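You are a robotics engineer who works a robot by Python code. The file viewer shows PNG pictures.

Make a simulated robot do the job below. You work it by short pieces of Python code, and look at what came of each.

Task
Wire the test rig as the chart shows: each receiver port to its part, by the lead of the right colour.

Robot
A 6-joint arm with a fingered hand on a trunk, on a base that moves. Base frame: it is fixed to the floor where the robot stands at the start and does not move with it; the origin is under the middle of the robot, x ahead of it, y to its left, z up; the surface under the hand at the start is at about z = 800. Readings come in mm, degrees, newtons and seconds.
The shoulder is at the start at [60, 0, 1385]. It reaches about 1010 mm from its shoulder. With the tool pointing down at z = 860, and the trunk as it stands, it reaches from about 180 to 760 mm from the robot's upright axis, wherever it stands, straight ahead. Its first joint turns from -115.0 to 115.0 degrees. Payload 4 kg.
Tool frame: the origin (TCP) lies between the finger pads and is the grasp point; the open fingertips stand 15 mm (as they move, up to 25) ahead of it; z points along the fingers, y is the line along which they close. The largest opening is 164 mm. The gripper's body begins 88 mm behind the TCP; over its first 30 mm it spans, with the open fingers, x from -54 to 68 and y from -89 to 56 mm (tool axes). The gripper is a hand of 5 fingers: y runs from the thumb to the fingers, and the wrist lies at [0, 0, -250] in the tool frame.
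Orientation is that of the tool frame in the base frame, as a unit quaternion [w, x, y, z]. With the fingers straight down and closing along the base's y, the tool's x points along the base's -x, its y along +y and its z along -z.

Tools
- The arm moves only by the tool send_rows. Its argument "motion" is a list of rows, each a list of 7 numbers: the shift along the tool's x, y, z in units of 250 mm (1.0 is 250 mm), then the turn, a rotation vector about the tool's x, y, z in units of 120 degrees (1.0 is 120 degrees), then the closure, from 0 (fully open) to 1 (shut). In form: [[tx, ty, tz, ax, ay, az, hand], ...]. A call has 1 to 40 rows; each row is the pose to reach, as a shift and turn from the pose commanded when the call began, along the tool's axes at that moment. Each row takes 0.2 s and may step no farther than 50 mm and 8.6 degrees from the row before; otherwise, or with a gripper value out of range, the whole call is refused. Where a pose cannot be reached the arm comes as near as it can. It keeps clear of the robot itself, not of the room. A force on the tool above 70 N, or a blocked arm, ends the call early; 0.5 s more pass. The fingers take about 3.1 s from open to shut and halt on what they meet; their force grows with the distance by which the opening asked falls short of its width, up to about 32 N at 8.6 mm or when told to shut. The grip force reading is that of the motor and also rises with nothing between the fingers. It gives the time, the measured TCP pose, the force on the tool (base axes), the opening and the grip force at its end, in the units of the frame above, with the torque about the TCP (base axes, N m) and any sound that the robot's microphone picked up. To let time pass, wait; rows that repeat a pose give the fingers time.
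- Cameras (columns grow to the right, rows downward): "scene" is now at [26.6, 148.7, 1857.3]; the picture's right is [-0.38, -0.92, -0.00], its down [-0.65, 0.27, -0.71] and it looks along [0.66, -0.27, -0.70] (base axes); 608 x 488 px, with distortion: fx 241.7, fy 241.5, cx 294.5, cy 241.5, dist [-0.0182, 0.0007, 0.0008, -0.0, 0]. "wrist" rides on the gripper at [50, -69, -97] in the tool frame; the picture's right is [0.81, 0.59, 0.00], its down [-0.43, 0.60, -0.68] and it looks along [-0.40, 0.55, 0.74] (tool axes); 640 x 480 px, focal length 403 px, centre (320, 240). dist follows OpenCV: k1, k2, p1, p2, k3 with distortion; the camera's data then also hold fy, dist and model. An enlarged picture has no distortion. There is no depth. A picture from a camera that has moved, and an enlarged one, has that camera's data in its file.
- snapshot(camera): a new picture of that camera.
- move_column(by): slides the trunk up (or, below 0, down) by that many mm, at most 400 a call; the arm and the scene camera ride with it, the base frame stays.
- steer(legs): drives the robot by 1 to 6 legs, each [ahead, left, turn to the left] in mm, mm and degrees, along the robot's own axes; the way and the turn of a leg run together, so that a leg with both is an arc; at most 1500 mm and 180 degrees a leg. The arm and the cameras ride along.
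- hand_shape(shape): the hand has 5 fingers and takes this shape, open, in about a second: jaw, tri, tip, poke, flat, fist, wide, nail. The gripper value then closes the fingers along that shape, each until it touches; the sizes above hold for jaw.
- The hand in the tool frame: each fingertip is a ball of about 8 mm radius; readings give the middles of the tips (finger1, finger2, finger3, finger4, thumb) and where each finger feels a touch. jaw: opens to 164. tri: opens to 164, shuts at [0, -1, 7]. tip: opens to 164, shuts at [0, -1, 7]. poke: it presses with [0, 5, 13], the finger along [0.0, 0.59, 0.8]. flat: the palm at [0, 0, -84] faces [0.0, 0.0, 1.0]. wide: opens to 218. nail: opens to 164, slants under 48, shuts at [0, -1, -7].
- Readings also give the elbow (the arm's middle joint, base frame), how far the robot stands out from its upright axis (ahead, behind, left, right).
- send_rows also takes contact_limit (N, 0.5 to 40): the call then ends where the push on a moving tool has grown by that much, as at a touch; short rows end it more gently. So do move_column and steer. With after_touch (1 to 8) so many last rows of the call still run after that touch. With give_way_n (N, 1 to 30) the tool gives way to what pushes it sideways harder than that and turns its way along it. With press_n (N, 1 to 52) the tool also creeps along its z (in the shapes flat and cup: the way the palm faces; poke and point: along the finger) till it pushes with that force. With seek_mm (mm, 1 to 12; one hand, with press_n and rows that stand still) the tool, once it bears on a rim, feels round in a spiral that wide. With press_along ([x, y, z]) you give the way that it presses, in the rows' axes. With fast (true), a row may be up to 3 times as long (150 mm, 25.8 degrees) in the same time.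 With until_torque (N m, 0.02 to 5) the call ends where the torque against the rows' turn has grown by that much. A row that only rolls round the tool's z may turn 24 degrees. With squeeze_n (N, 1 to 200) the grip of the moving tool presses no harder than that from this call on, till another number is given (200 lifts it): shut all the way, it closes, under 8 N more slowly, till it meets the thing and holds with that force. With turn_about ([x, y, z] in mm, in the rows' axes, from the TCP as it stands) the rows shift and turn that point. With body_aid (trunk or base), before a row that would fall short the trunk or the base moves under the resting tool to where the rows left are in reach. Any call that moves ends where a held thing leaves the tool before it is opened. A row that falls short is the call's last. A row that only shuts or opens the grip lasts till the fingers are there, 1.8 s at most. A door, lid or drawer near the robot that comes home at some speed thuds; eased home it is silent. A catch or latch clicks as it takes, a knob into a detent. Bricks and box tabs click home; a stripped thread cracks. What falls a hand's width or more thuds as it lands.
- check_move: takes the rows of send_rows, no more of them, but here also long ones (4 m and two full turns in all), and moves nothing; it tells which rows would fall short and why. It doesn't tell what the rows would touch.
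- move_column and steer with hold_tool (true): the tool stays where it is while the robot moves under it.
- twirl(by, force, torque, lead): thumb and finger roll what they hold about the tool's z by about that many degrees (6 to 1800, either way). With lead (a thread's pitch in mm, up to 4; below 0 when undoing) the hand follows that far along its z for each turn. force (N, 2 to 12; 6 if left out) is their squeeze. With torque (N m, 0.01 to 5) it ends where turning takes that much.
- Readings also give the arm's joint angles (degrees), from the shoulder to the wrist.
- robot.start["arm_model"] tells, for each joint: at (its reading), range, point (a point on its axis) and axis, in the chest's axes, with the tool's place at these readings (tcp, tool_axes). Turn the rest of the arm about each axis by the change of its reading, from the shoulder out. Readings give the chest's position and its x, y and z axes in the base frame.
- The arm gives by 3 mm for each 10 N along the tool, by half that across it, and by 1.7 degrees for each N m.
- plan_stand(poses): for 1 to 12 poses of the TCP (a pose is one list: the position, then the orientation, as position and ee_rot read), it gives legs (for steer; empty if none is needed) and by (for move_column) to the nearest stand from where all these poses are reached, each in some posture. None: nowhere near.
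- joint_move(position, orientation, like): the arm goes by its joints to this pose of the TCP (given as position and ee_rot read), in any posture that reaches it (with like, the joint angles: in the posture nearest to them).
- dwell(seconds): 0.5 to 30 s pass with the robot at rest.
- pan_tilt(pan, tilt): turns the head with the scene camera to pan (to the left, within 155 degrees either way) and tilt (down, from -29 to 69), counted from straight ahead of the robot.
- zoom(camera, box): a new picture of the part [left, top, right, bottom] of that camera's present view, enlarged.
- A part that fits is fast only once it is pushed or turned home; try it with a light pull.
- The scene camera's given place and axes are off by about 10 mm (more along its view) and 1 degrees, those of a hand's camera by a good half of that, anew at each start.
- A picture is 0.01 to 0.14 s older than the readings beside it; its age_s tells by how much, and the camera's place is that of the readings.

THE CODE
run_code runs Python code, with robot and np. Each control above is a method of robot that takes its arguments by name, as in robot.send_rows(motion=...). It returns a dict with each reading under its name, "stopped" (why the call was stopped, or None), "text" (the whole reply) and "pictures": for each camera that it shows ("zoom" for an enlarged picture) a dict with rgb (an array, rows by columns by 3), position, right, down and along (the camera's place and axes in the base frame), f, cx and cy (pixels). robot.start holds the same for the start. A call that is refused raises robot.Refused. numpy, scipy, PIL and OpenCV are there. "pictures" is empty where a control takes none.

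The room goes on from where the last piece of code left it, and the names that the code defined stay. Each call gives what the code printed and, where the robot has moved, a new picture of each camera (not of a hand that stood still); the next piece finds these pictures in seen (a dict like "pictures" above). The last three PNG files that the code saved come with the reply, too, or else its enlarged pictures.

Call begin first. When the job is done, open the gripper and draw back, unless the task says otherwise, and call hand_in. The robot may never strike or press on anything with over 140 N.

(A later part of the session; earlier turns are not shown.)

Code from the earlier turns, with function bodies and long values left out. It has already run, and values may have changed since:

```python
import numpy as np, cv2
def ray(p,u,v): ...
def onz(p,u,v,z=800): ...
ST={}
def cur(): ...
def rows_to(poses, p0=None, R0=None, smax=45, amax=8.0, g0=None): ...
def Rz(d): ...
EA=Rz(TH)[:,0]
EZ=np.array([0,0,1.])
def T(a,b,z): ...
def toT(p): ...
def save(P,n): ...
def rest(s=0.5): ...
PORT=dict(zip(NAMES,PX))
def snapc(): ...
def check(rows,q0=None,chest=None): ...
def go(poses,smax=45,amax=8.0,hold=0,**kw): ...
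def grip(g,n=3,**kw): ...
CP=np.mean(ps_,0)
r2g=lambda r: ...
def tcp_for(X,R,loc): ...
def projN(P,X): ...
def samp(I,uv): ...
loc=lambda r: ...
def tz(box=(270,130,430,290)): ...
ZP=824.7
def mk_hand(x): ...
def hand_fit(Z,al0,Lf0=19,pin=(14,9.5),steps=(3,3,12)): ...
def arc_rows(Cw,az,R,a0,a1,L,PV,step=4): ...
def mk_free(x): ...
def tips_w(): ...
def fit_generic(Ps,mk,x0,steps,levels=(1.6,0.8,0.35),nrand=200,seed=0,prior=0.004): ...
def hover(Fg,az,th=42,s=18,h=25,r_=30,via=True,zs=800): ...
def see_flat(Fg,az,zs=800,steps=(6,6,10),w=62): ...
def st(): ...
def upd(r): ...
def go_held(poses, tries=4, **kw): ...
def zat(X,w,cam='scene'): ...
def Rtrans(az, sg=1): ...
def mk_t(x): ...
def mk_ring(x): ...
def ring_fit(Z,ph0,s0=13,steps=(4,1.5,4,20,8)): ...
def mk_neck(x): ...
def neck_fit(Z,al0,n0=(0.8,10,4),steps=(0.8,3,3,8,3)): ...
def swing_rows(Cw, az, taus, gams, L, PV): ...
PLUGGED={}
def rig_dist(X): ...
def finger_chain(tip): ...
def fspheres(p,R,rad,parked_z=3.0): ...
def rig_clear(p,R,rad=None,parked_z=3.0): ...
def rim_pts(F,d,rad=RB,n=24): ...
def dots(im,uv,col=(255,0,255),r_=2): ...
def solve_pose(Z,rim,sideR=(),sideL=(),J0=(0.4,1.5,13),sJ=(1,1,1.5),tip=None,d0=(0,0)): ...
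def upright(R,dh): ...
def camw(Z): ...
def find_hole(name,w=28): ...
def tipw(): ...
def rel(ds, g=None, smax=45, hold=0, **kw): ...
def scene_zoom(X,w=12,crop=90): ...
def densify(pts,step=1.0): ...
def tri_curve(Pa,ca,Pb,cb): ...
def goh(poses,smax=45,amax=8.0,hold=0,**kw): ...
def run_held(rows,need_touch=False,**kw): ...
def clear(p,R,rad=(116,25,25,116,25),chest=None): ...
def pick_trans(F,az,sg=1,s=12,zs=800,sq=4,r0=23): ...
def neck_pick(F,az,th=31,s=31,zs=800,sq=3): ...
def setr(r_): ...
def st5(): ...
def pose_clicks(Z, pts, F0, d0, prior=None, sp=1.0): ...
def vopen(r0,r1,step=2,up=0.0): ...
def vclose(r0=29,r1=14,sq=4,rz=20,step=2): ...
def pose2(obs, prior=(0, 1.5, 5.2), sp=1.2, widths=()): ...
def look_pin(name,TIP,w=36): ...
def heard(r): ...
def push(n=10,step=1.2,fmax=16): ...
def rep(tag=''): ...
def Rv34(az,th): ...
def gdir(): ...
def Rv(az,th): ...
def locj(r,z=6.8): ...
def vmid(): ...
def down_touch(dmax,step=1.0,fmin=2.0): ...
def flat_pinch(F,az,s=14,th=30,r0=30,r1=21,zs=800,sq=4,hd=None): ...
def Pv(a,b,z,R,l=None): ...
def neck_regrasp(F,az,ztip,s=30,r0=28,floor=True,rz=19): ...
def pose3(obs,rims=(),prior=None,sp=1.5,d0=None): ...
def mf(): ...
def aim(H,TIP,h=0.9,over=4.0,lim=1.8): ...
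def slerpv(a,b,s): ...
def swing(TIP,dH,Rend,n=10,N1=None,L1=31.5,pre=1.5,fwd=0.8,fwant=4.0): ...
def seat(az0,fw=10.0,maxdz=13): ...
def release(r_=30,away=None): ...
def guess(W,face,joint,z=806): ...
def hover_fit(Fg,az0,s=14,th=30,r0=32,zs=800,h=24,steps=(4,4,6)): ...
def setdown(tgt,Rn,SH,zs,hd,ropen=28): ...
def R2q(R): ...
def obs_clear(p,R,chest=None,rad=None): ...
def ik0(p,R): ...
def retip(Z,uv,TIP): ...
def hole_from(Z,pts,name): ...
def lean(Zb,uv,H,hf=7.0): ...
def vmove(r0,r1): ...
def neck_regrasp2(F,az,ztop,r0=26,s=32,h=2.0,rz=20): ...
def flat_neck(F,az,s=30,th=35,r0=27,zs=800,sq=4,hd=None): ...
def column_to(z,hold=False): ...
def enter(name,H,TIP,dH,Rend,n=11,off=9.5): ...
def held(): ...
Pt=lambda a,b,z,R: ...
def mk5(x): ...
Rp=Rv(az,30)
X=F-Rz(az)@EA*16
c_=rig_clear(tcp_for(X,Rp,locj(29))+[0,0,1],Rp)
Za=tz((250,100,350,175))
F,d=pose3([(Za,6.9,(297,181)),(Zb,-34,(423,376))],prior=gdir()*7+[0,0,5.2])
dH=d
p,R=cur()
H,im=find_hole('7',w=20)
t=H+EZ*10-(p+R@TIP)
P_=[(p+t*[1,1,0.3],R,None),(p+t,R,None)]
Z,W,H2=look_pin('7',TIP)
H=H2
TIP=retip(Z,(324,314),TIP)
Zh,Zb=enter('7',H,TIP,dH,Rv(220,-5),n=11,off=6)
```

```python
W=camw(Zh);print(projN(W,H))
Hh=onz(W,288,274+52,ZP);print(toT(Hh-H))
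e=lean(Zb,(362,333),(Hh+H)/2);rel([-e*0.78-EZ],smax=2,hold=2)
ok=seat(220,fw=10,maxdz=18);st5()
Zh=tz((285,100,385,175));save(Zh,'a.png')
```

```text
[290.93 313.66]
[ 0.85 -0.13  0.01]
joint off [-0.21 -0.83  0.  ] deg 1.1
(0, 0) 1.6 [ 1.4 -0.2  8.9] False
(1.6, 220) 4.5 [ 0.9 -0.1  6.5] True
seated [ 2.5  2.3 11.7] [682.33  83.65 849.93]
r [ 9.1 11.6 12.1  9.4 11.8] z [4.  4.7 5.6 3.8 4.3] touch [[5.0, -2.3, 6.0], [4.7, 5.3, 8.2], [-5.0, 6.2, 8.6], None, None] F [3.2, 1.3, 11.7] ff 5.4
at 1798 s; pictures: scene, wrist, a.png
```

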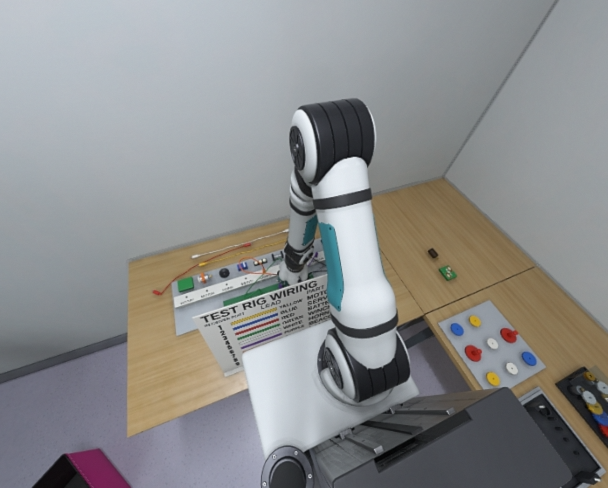

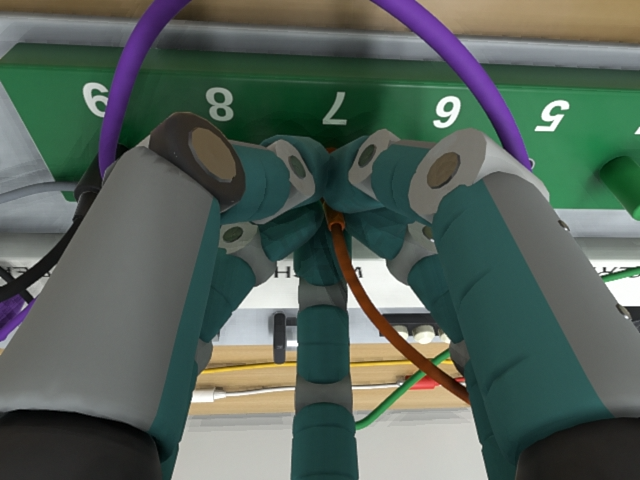

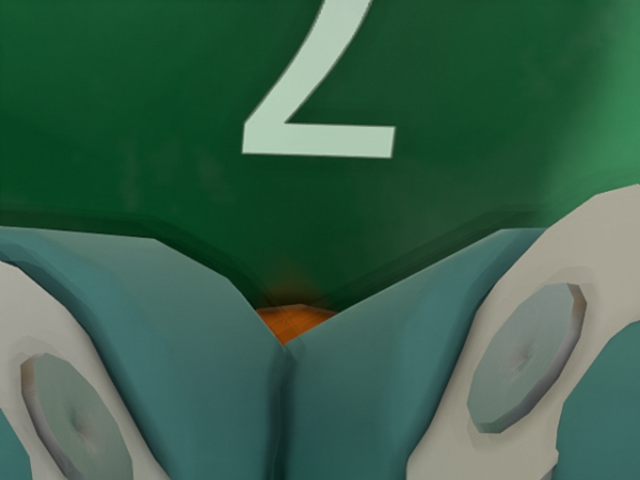

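```python
PLUGGED['7']='orange';rel([EZ*3])
grip(r2g(19),n=3,squeeze_n=4);setr(19);st5()
rel([EZ*25,EZ*45+EA*4],smax=8,hold=1);grip(r2g(26),n=2);setr(26)
rel([EZ*40+EA*12,EZ*100+EA*30],smax=10,hold=2);rest();st5()
go([(T(720,160,1060),Rv(200,5),r2g(50))],hold=2);setr(50);rest()
W=snapc();save(W,'a.png')
S=zat(T(740,130,850),45,'scene');save(S,'b.png')
```

```text
r [19.1 19.4 18.8 18.9 19.4] z [7.1 6.7 7.1 6.2 6.9] touch None F [0.61, -0.15, 0.52] ff 0.1
r [26.5 25.9 26.  26.4 25.1] z [7.1 7.  6.9 7.2 7. ] touch None F [-0.1, -0.03, -0.07] ff 0.0
at 1810 s; pictures: scene, wrist, a.png, b.png
```

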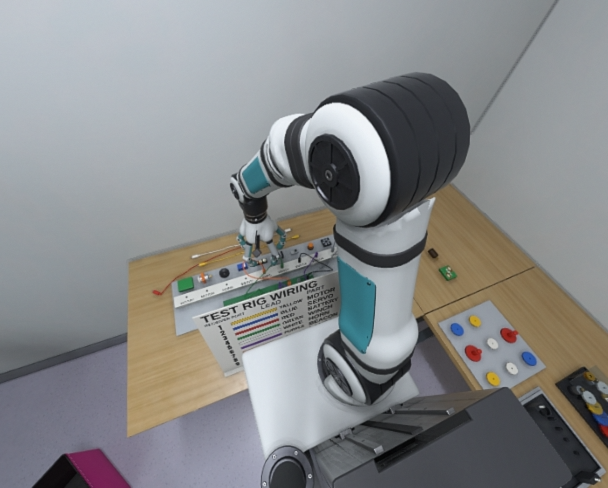

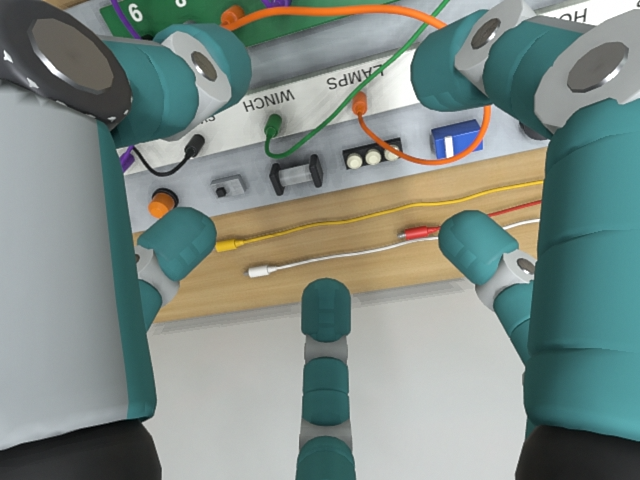

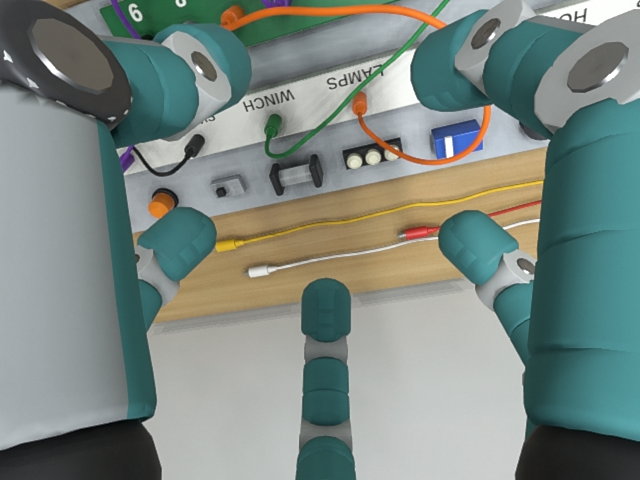

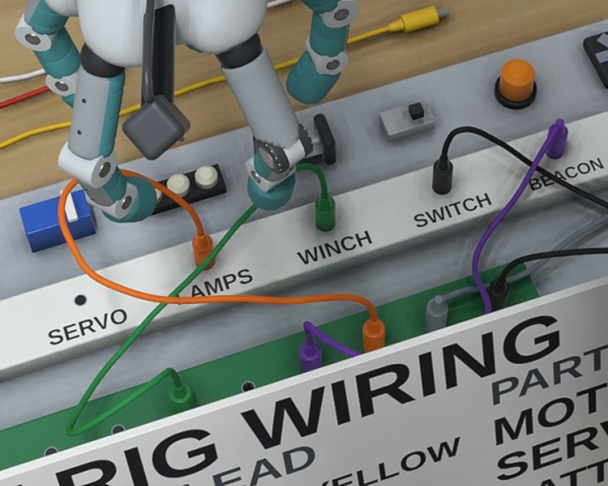

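```python
go([(T(860,330,1040),Rv(150,10),r2g(40)),(T(930,430,930),Rv(95,25),r2g(40))],hold=2);setr(40);rest()
W=snapc();save(W,'a.png');print(ST['joint angles'])
```

```text
[-22.7, 58.1, 0.0, 72.6, 33.6, 45.9, 85.0]
at 1816 s; pictures: scene, wrist, a.png
```

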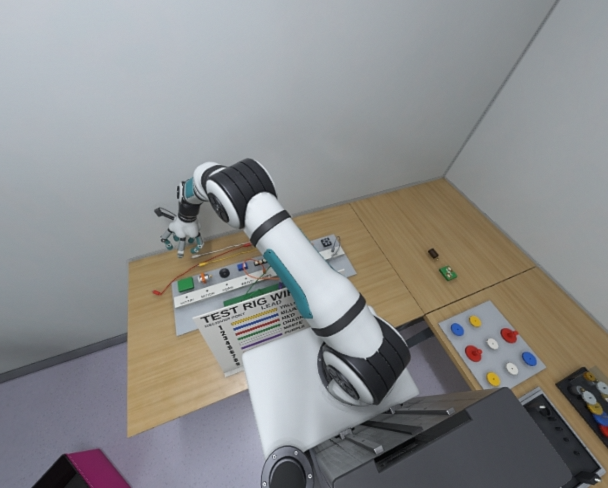

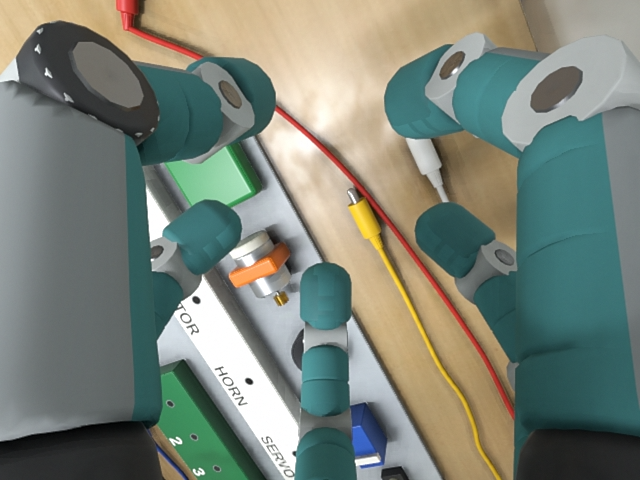

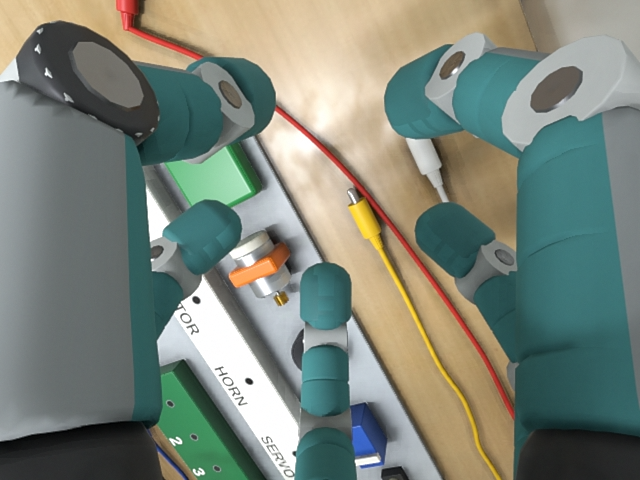

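```python
Fg,az=guess(W,(417,138),(439,188),806);print(toT(Fg),az)
F,az,sc=hover_fit(Fg,az,s=16,th=30,r0=29,zs=800,h=28,steps=(5,5,8))
Rp=Rv(az,30);X=F-Rz(az)@EA*16;X[2]=808;setr(29)
c_=rig_clear(tcp_for(X,Rp,locj(29))+[0,0,1],Rp);print(c_)
p,R=cur();print('cam',toT(p+R@CP))
```

```text
[952.49 424.79 806.  ] 89.8134429847883
Traceback (most recent call last):
  File "code298", line 2, in <module>
    F,az,sc=hover_fit(Fg,az,s=16,th=30,r0=29,zs=800,h=28,steps=(5,5,8))
            ~~~~~~~~~^^^^^^^^^^^^^^^^^^^^^^^^^^^^^^^^^^^^^^^^^^^^^^^^^^
  File "code165", line 4, in hover_fit
    go([(tcp_for(X+EZ*h+cx*11,Rp,locj(r0)),Rp,r2g(r0))],smax=25,hold=3);rest()
    ~~^^^^^^^^^^^^^^^^^^^^^^^^^^^^^^^^^^^^^^^^^^^^^^^^^^^^^^^^^^^^^^^^^
  File "code21", line 46, in go
    return run_rows(rows,**kw)
  File "code21", line 25, in run_rows
    if not c['ok'] and not force: raise Halt(str(c))
                                  ^^^^^^^^^^^^^^^^^^
Halt: {'ok': False, 'margin': np.float64(35.9), 'step': np.float64(3.3), 'clear': np.float64(-9.4), 'q': array([-20.01,  70.47,   0.  ,  62.89,  42.74,  43.84,  79.36])}
at 1816 s; pictures: none, as the robot has not moved
```

```python
column_to(1330,True);print(ST['chest position'],ST['joint angles'])
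Rp=Rv(az,30);X=Fg-Rz(az)@EA*16;X[2]=808
print(check(rows_to([(tcp_for(X,Rp,locj(29)),Rp,None)])))
```

```text
[286.9, -28.6, 1329.7] [-22.8, 68.8, 0.0, 67.1, 36.7, 41.7, 80.7]
{'ok': False, 'margin': np.float64(40.3), 'step': np.float64(6.4), 'clear': np.float64(1.5), 'q': array([-20.25,  85.76,   0.  ,  52.05,  46.22,  40.55,  74.91])}
at 1818 s; pictures: scene, wrist
```

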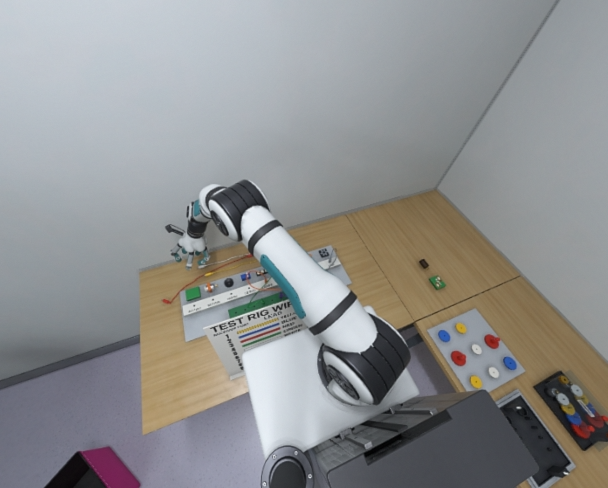

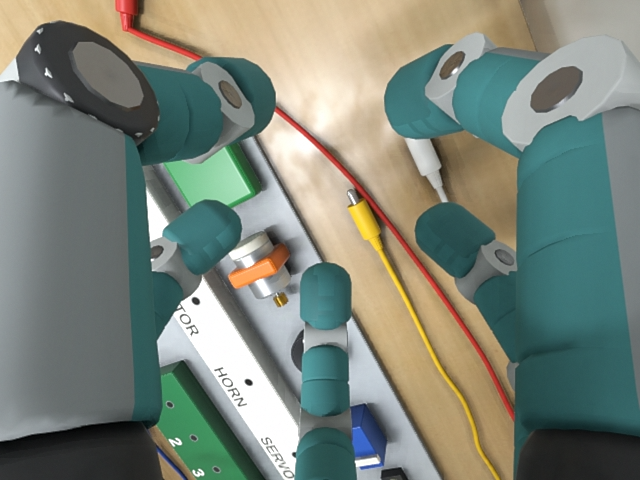

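```python
go([(T(880,330,1050),Rv(140,10),None),(T(880,120,1050),Rv(220,10),None),(T(930,10,930),Rv(268,25),r2g(40))],hold=2);setr(40);rest()
W=snapc();save(W,'a.png');print(ST['joint angles'])
```

```text
[-4.3, 62.1, 0.0, 81.9, -36.7, 44.7, -54.9]
at 1824 s; pictures: scene, wrist, a.png
```

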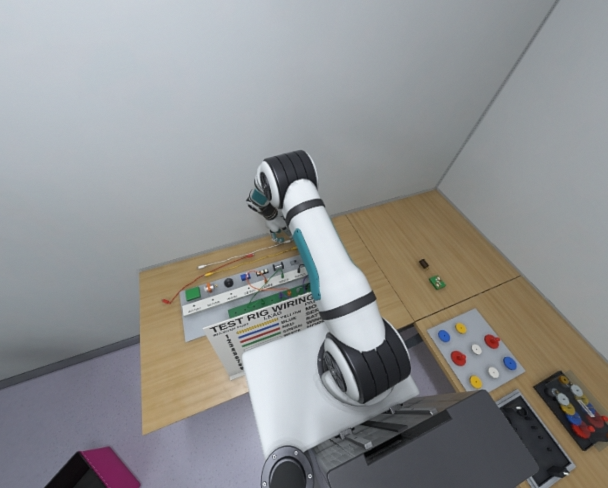

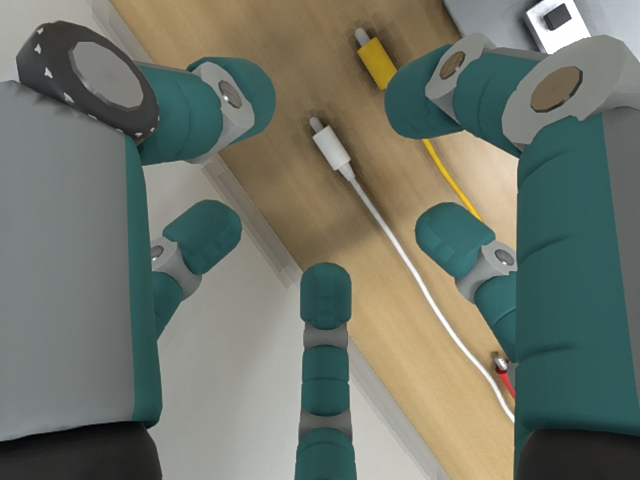

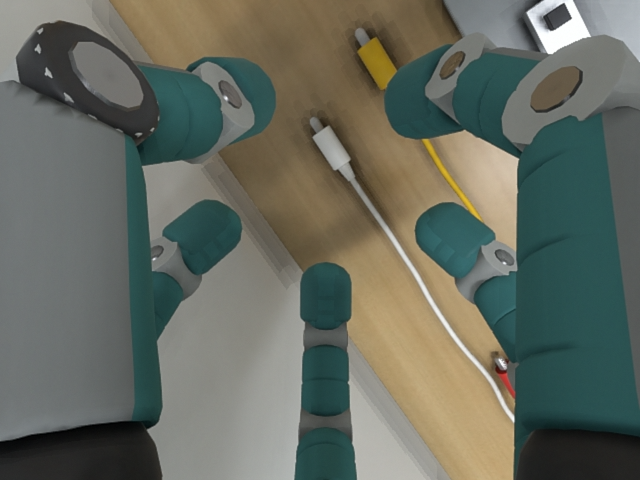

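```python
Fg,az=guess(W,(321,131),(352,179),806);print(toT(Fg),az)
Rp=Rv(az,30);X=Fg-Rz(az)@EA*16;X[2]=808;setr(29)
c=check(rows_to([(tcp_for(X,Rp,locj(29)),Rp,None)]));print(c)
if c['ok']:
    F,az,sc=hover_fit(Fg,az,s=16,th=30,r0=29,zs=800,h=28,steps=(5,5,8))
    if sc>0.3:
        flat_pinch(F,az,s=16,th=30,r0=29,zs=800)
        rel([EZ*5,EZ*20],smax=5,hold=2);st5();print(held())
        Zp=tz((230,130,450,295));save(Zp,'b.png')
```

```text
[956.08 -14.6  806.  ] -90.06218569251352
{'ok': True, 'margin': np.float64(34.5), 'step': np.float64(7.0), 'clear': np.float64(14.6), 'q': array([ -3.44,  80.69,   0.  ,  63.78, -43.4 ,  46.49, -52.86])}
fit [956.28 -15.23 806.  ] -89.8 0.58
rig [17.47  1.26  1.26 17.47 27.49]
err [-1.13  0.21]
down 4.0 [957.15   2.45 808.98]
r [29.  28.8 28.8 28.4 28.4] z [5.8 6.4 5.9 6.3 6.3] touch [None, [12.8, 23.9, 15.7], [-13.4, 23.7, 15.4], None, None] F [0.0, -0.7, 1.5] ff 0.2
None
r [16.7 19.2 20.1 16.4 18.8] z [3.8 5.2 4.9 4.  3.1] touch [None, [6.0, 15.9, 5.7], [-5.9, 15.7, 6.4], None, None] F [0.0, -0.5, -0.1] ff 4.2
r [16.7 19.2 20.1 16.4 18.8] z [3.8 5.2 4.9 4.  3.1] touch [None, [6.3, 15.5, 5.7], [-5.7, 16.3, 4.8], None, None] F [-0.08, 0.03, -0.12] ff 4.0
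True
at 1844 s; pictures: scene, wrist, a.png, b.png
```

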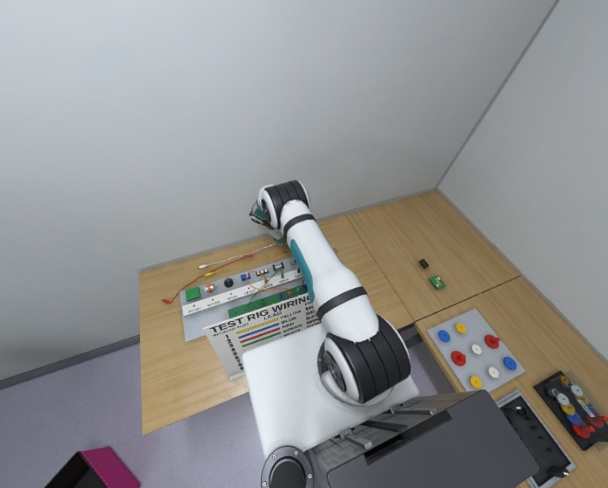

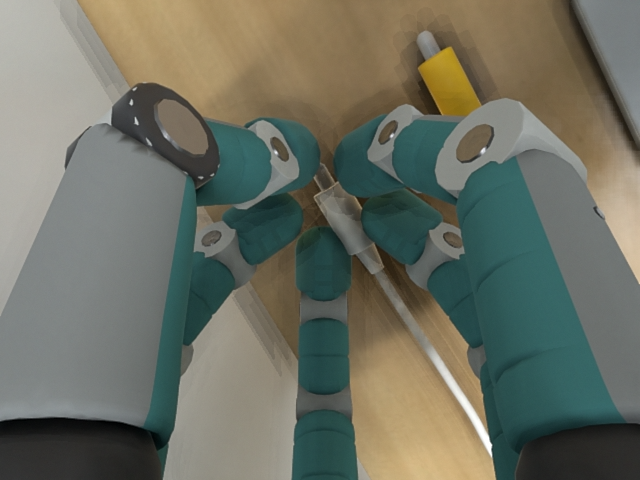

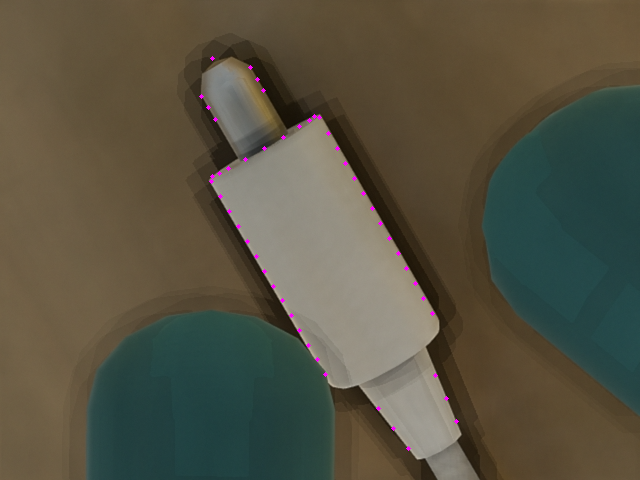

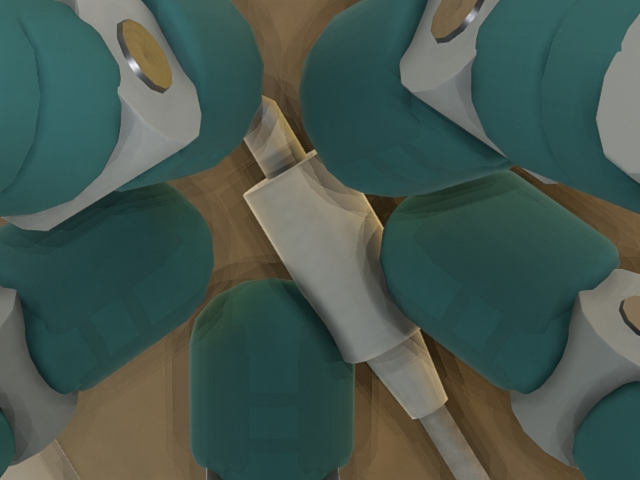

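```python
LJ=locj(18,5.5);setr(17)
grip(1.0,n=3,squeeze_n=6);st5()
goh([Pv(935,40,900,Rv(268,28)),Pv(915,110,1000,Rv(262,22))],smax=15,amax=4,hold=1)
column_to(1460,True);st5()
P_=[Pv(900,250,1120,Rv(250,20)),Pv(890,340,1190,Rv(240,18)),Pv(880,370,1275,Rv(235,15))]
print(check(rows_to(P_,smax=15,amax=4)))
goh(P_,smax=14,amax=4,hold=2);rest(1);st5()
S=zat(T(900,400,950),55,'scene');save(S,'a.png')
```

```text
r [11.6 17.1 16.7 13.  17. ] z [2.3 3.6 4.  1.9 3.7] touch [None, [6.4, 12.7, 4.7], [-6.4, 13.0, 5.5], None, None] F [0.0, 0.0, -0.08] ff 5.6
r [13.  17.1 16.7 12.1 17. ] z [2.5 3.6 4.  2.8 3.7] touch [None, [6.3, 11.7, 5.3], [-6.0, 13.6, 5.0], None, None] F [0.6, -0.8, 0.9] ff 5.8
{'ok': True, 'margin': np.float64(3.4), 'step': np.float64(1.4), 'clear': np.float64(54.0), 'q': array([-30.55,  47.14,   0.  ,  68.92,  -6.29,  77.58, -22.33])}
r [13.  15.9 16.7 10.7 16.3] z [2.5 4.7 4.  2.9 4. ] touch [None, [6.3, 10.6, 6.1], [-6.1, 12.1, 5.0], None, [0.7, -11.2, 10.9]] F [0.25, 0.14, -0.1] ff 5.6
at 1861 s; pictures: scene, wrist, a.png
```

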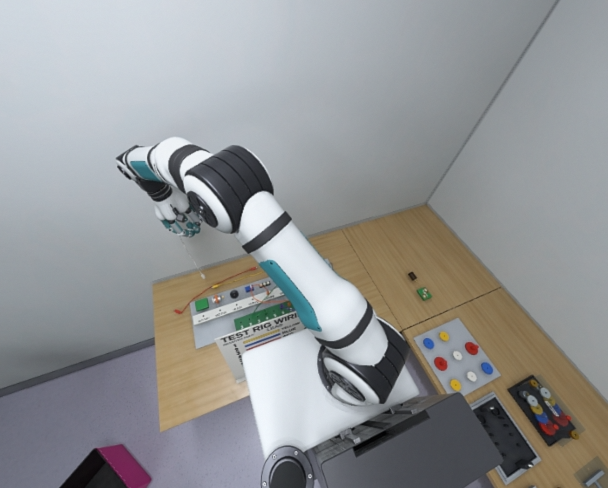

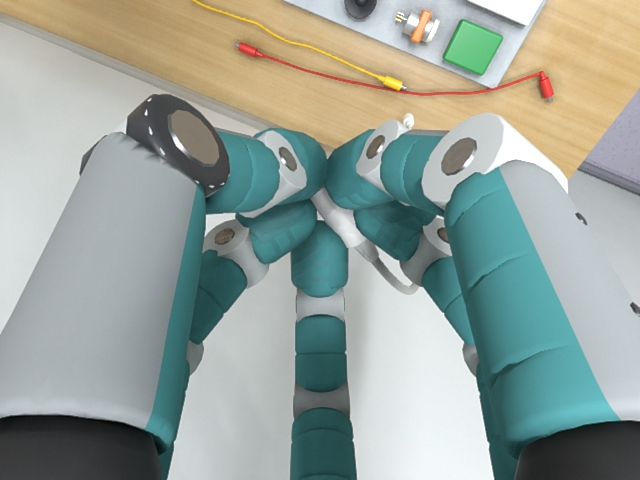

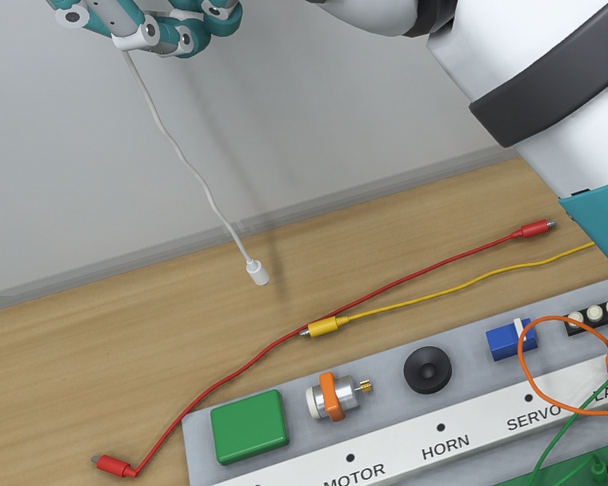

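```python
P_=[Pv(780,450,1285,Rv(215,10)),Pv(628,468,1280,Rv(200,10))]
print(check(rows_to(P_,smax=15,amax=4)))
goh(P_,smax=12,amax=4,hold=2);rest(2);st5()
S=zat(T(680,480,850),40,'scene');save(S,'a.png');W=snapc();save(W,'b.png')
```

```text
{'ok': True, 'margin': np.float64(4.3), 'step': np.float64(3.1), 'clear': np.float64(82.4), 'q': array([-51.67,  24.04,   0.  , 105.83,   6.12,  58.64,  28.1 ])}
r [ 9.4 14.9 16.1 10.7 12.4] z [3.2 5.2 4.3 3.2 3.3] touch [None, [7.4, 8.7, 10.0], [-7.4, 9.7, 9.8], None, None] F [-0.02, -0.04, -0.14] ff 6.1
at 1873 s; pictures: scene, wrist, a.png, b.png
```

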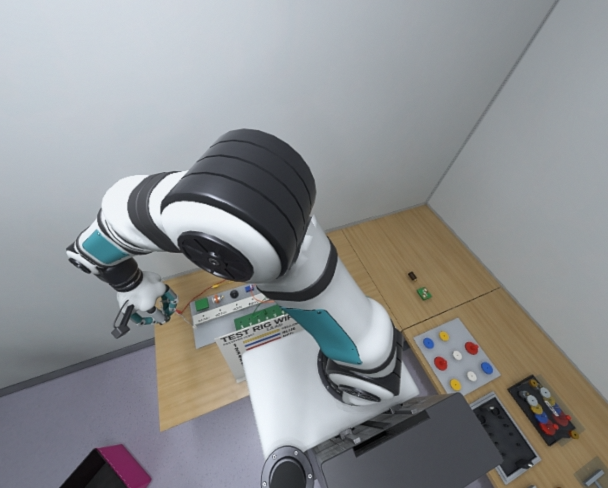

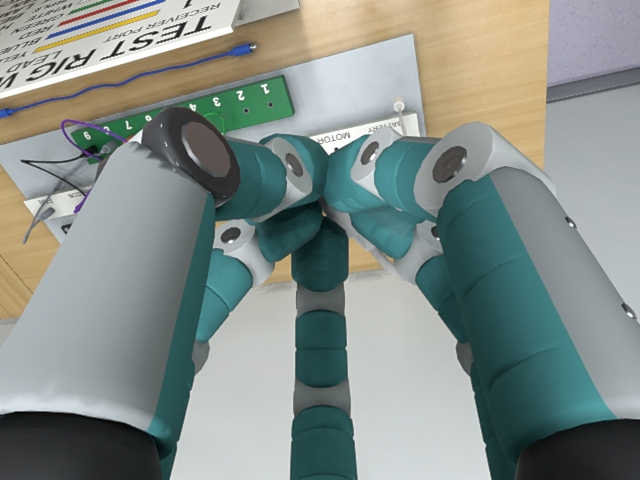

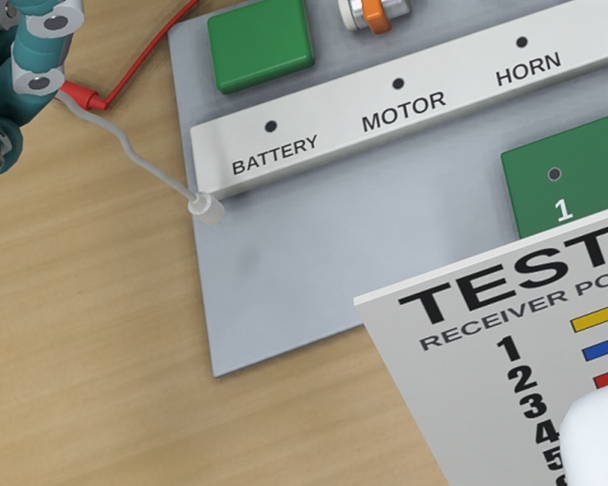

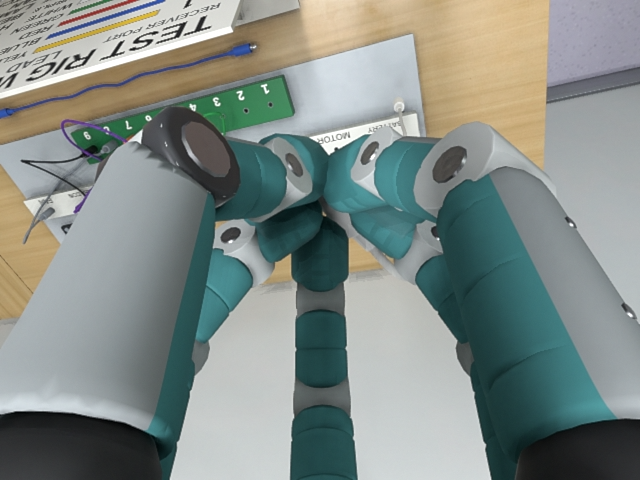

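```python
Sx=dict(S);dlt=onz(S,555,174,ZP)-PORT['1'];Sx['position']=S['position']-dlt
o1,r1=ray(Sx,206,206);o2,r2=ray(W,399,106)
t_=np.linalg.lstsq(np.c_[r1,-r2],o2-o1,rcond=None)[0];Xh=(o1+r1*t_[0]+o2+r2*t_[1])/2;print(toT(Xh),toT(o1+r1*t_[0]-o2-r2*t_[1]))
```

```text
[705.28 490.53 898.84] [ 1.44 -0.52  0.43]
at 1873 s; pictures: none, as the robot has not moved
```

```python
Rn=Rv(200,10)
goh([Pv(595,465,1250,Rn)],smax=8,amax=4,hold=2);rest(1.5)
goh([Pv(595,465,1210,Rn),Pv(600,435,1175,Rn),Pv(630,390,1130,Rv(195,12)),Pv(700,345,1060,Rv(190,15))],smax=10,amax=4,hold=2);rest(1);st5()
S=zat(T(700,440,820),45,'scene');save(S,'b.png')
Zp=tz((230,130,450,295));save(Zp,'a.png')
```

```text
r [ 9.4 14.9 16.1 10.7 12.4] z [3.2 5.2 4.3 3.2 3.3] touch [None, [7.0, 8.6, 9.8], [-6.8, 9.7, 9.5], None, None] F [-0.02, 0.01, 0.21] ff 5.9
at 1886 s; pictures: scene, wrist, b.png, a.png
```

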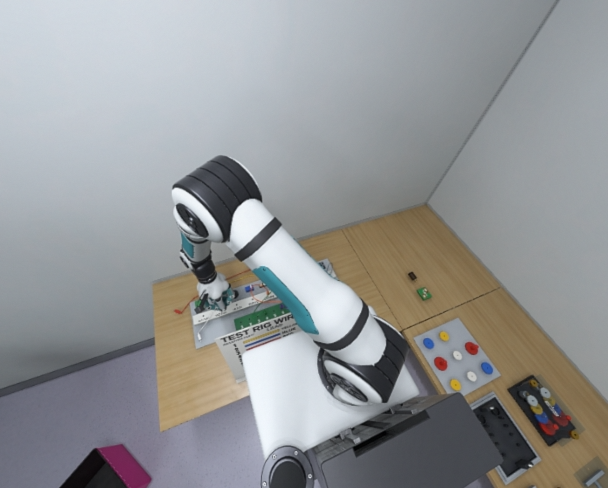

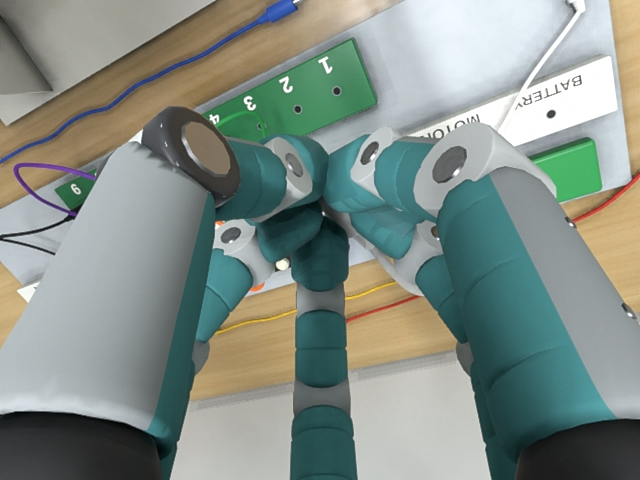

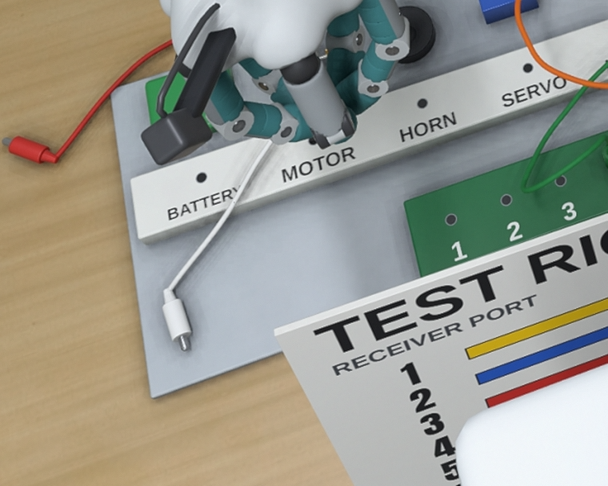

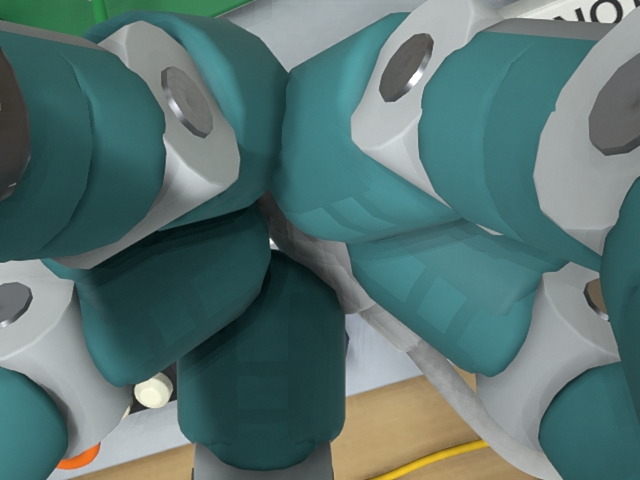

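```python
goh([Pv(730,315,990,Rv(185,18))],smax=10,amax=3,hold=1)
column_to(1236,True);st5()
LJ=locj(15,5.5);setr(15)
goh([Pv(700,300,940,Rv(182,22)),Pv(698,297,880,Rv(182,22)),Pv(708,296,858,Rv(182,22))],smax=10,amax=3,hold=2);rest();st5()
Zp=tz((230,130,450,295));save(Zp,'a.png')
S=zat(T(760,380,830),50,'scene');save(S,'b.png')
```

```text
r [ 9.4 14.9 16.1 10.7 12.4] z [3.2 5.2 4.3 3.2 3.3] touch [None, [7.3, 8.7, 9.6], [-6.4, 9.9, 10.4], None, None] F [0.0, 0.0, 0.1] ff 5.8
r [ 9.4 14.9 14.7 10.7 12.4] z [3.2 5.2 4.5 3.2 3.3] touch [None, [6.8, 9.2, 9.2], [-7.2, 9.0, 9.7], None, None] F [0.26, 0.09, -0.33] ff 6.2
at 1900 s; pictures: scene, wrist, a.png, b.png
```

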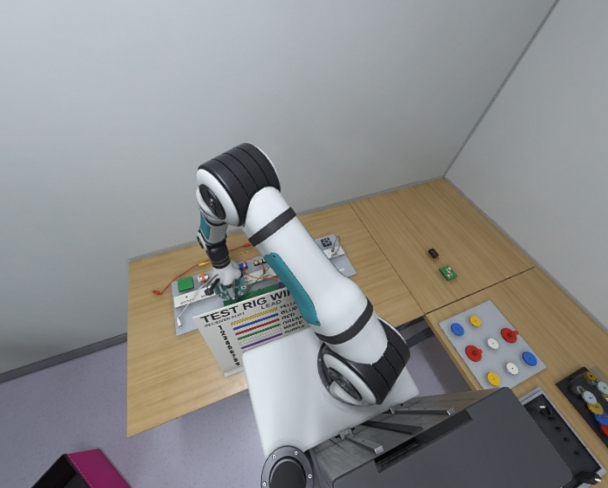

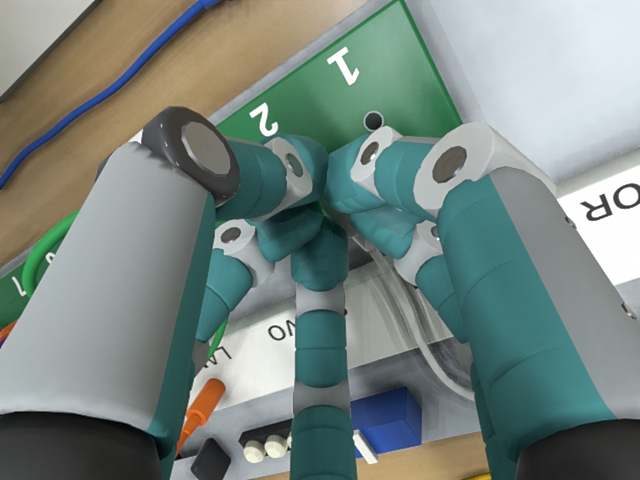

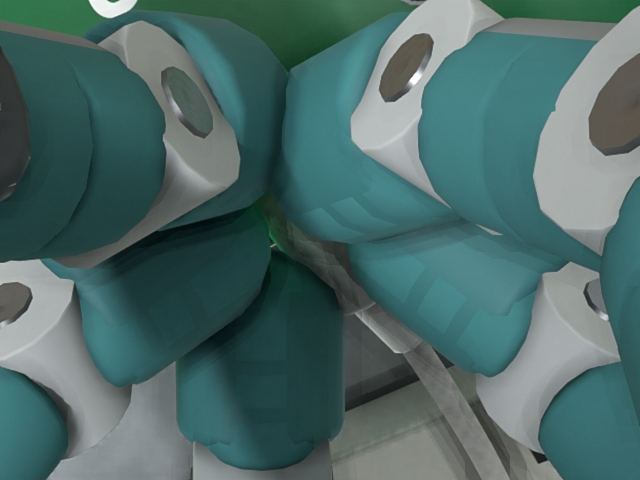

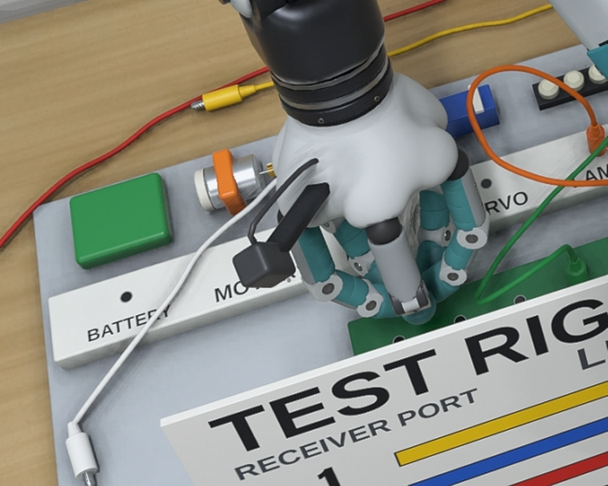

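```python
Fh,dh,e=pose_clicks(Zp,[(-24,(360,294)),(-34,(410,342))],[0,0,12],-gdir()*0.97+[0,0,.2],prior=[0,9,9.5],sp=0.7);SH=Fh-24*dh;print(Fh,dh,e,SH)
Rn=Rv(174,20);print(toT(Rn@dh))
F,az,sc=setdown(T(712,295,ZP+6),Rn,SH,ZP,170,28)
```

```text
[-1.94 -5.67 10.46] [-0.07 -0.99  0.09] 0.6562469731913688 [-0.29 18.17  8.2 ]
[-0.97  0.03  0.25]
(resumed) True
down 4.0 [706.03 295.67 836.23]
r [ 9.4 14.4 14.7  9.3 12.4] z [3.2 4.4 4.5 2.6 3.3] touch [None, [6.6, 9.1, 9.3], [-7.0, 9.1, 9.3], None, None] F [-0.3, 0.0, 2.3] ff 6.4
None
r [28.8 27.5 27.6 28.  27.6] z [6.5 5.8 7.  6.  7. ] touch None F [0.14, -0.12, -0.09] ff 0.0
fit [687.37 299.64 830.7 ] 161.3 0.5 [707.86 295.31 837.08]
at 1909 s; pictures: scene, wrist, a.png
```

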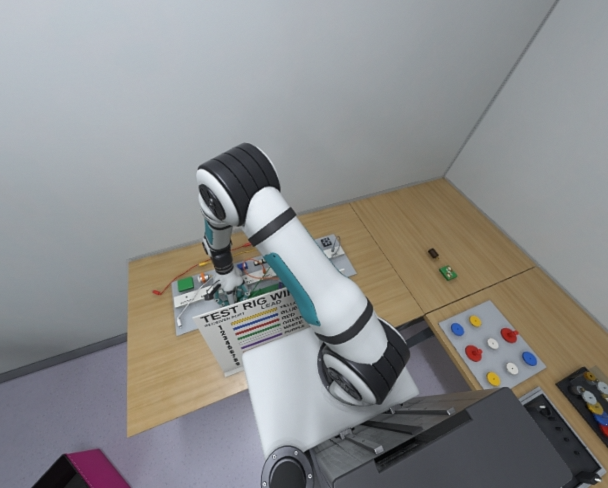

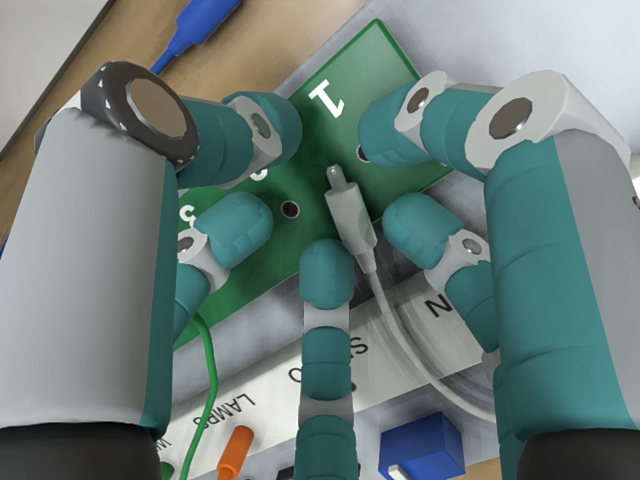

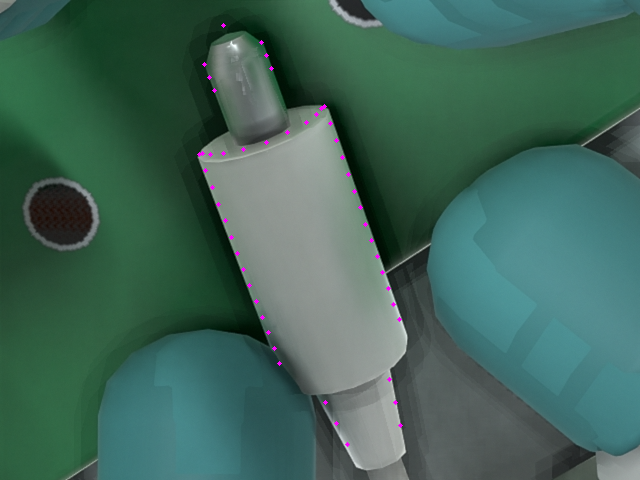

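```python
Rn=Rv(178,30);m=vmid();go([(tcp_for(T(*m)+EZ*0.5,Rn,locj(28)),Rn,None)],amax=4,hold=1)
im=neck_regrasp(F,az,ZP+1.5,s=33,r0=28,floor=False,rz=19);save(im,'a.png')
grip(1.0,n=4,squeeze_n=4);st5()
Z=tz((220,100,440,290));save(Z,'b.png');print(vmid())
rel([EZ*4,EZ*10,EZ*22],smax=3,hold=2);rest();st5()
Z=tz((220,70,440,260));save(Z,'c.png')
```

```text
at [718.21 288.61 827.02] want [718.64 289.09 830.7 ]
None
r [14.5 12.1 14.7 13.5 21.3] z [8.1 7.9 7.8 7.7 7. ] touch [[6.8, -4.1, 9.4], [6.6, 5.8, 10.8], [-3.9, 8.3, 5.1], [-5.9, -1.9, 9.1], None] F [1.0, -0.2, 0.0] ff 1.5
r [12.2 10.2 13.4 11.5 18.4] z [6.7 8.4 7.5 7.2 6.1] touch [[7.0, -2.4, 9.7], [5.0, 4.0, 9.7], [-7.0, 6.8, 9.2], [-6.0, -2.6, 8.9], [1.7, -17.0, 13.3]] F [1.58, 0.01, 1.64] ff 4.2
[716.57 286.05 827.53]
r [12.8 10.  11.  12.8 17.3] z [6.3 6.8 6.9 7.6 5.2] touch [[7.4, -3.3, 8.8], [4.9, 2.7, 6.3], [-4.6, 5.3, 4.8], [-6.5, -2.5, 8.8], [-0.1, -11.7, 10.2]] F [0.29, -0.09, -0.13] ff 3.9
at 1919 s; pictures: scene, wrist, a.png, b.png, c.png
```

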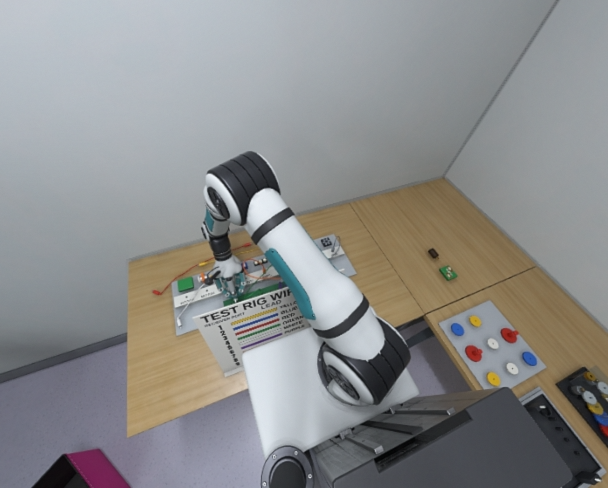

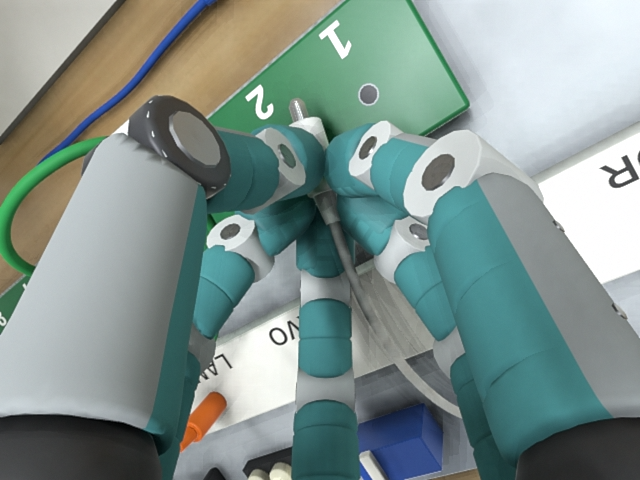

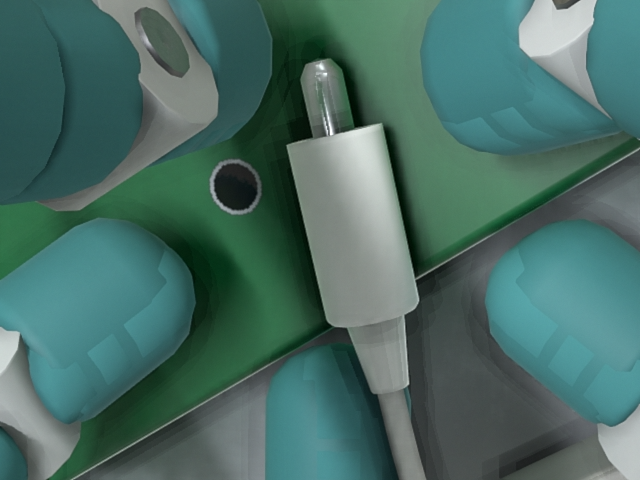

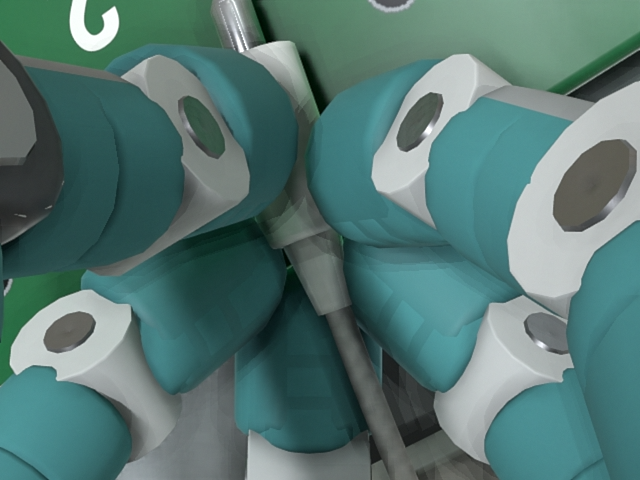

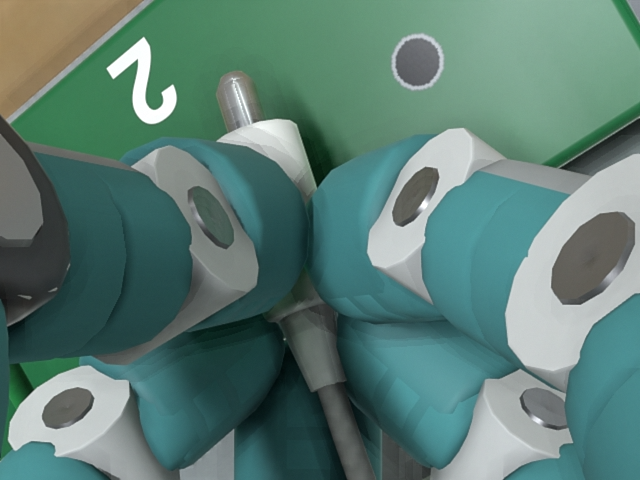

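```python
grip(1.0,n=4,squeeze_n=6);st5()
LJ=locj(7,5.5)
P_=[Pv(735,300,950,Rv(190,20)),Pv(720,230,965,Rv(210,5)),Pv(690,175,950,Rv(222,-8))]
print(check(rows_to(P_,smax=12,amax=3)))
goh(P_,smax=12,amax=3,hold=2);rest();st5()
W=snapc();save(W,'a.png');print(ST['joint angles'])
S=zat(T(730,330,850),55,'scene');save(S,'c.png')
```

```text
r [13.1  9.7 11.  12.7 17.3] z [7.8 7.3 6.7 7.1 5.2] touch [[7.6, -2.4, 9.2], [4.2, 3.4, 5.8], [-4.8, 3.2, 5.0], [-7.3, -3.2, 8.6], [0.0, -10.7, 9.5]] F [-0.18, -0.04, -0.03] ff 4.1
{'ok': True, 'margin': np.float64(6.7), 'step': np.float64(10.6), 'clear': np.float64(11.4), 'q': array([-12.77,  17.8 ,   0.  , 140.34,  15.27,  15.26, -43.71])}
r [12.2  9.7 11.  12.7 17.3] z [7.6 7.3 6.7 7.1 5.2] touch [[7.0, -2.6, 9.0], [4.3, 2.7, 5.6], [-5.5, 4.3, 5.3], [-7.6, -3.4, 9.7], [0.4, -10.2, 9.5]] F [-0.2, 0.2, -0.14] ff 3.9
[-13.0, 17.8, 0.0, 140.1, 13.6, 15.7, -41.6]
at 1926 s; pictures: scene, wrist, a.png, c.png
```

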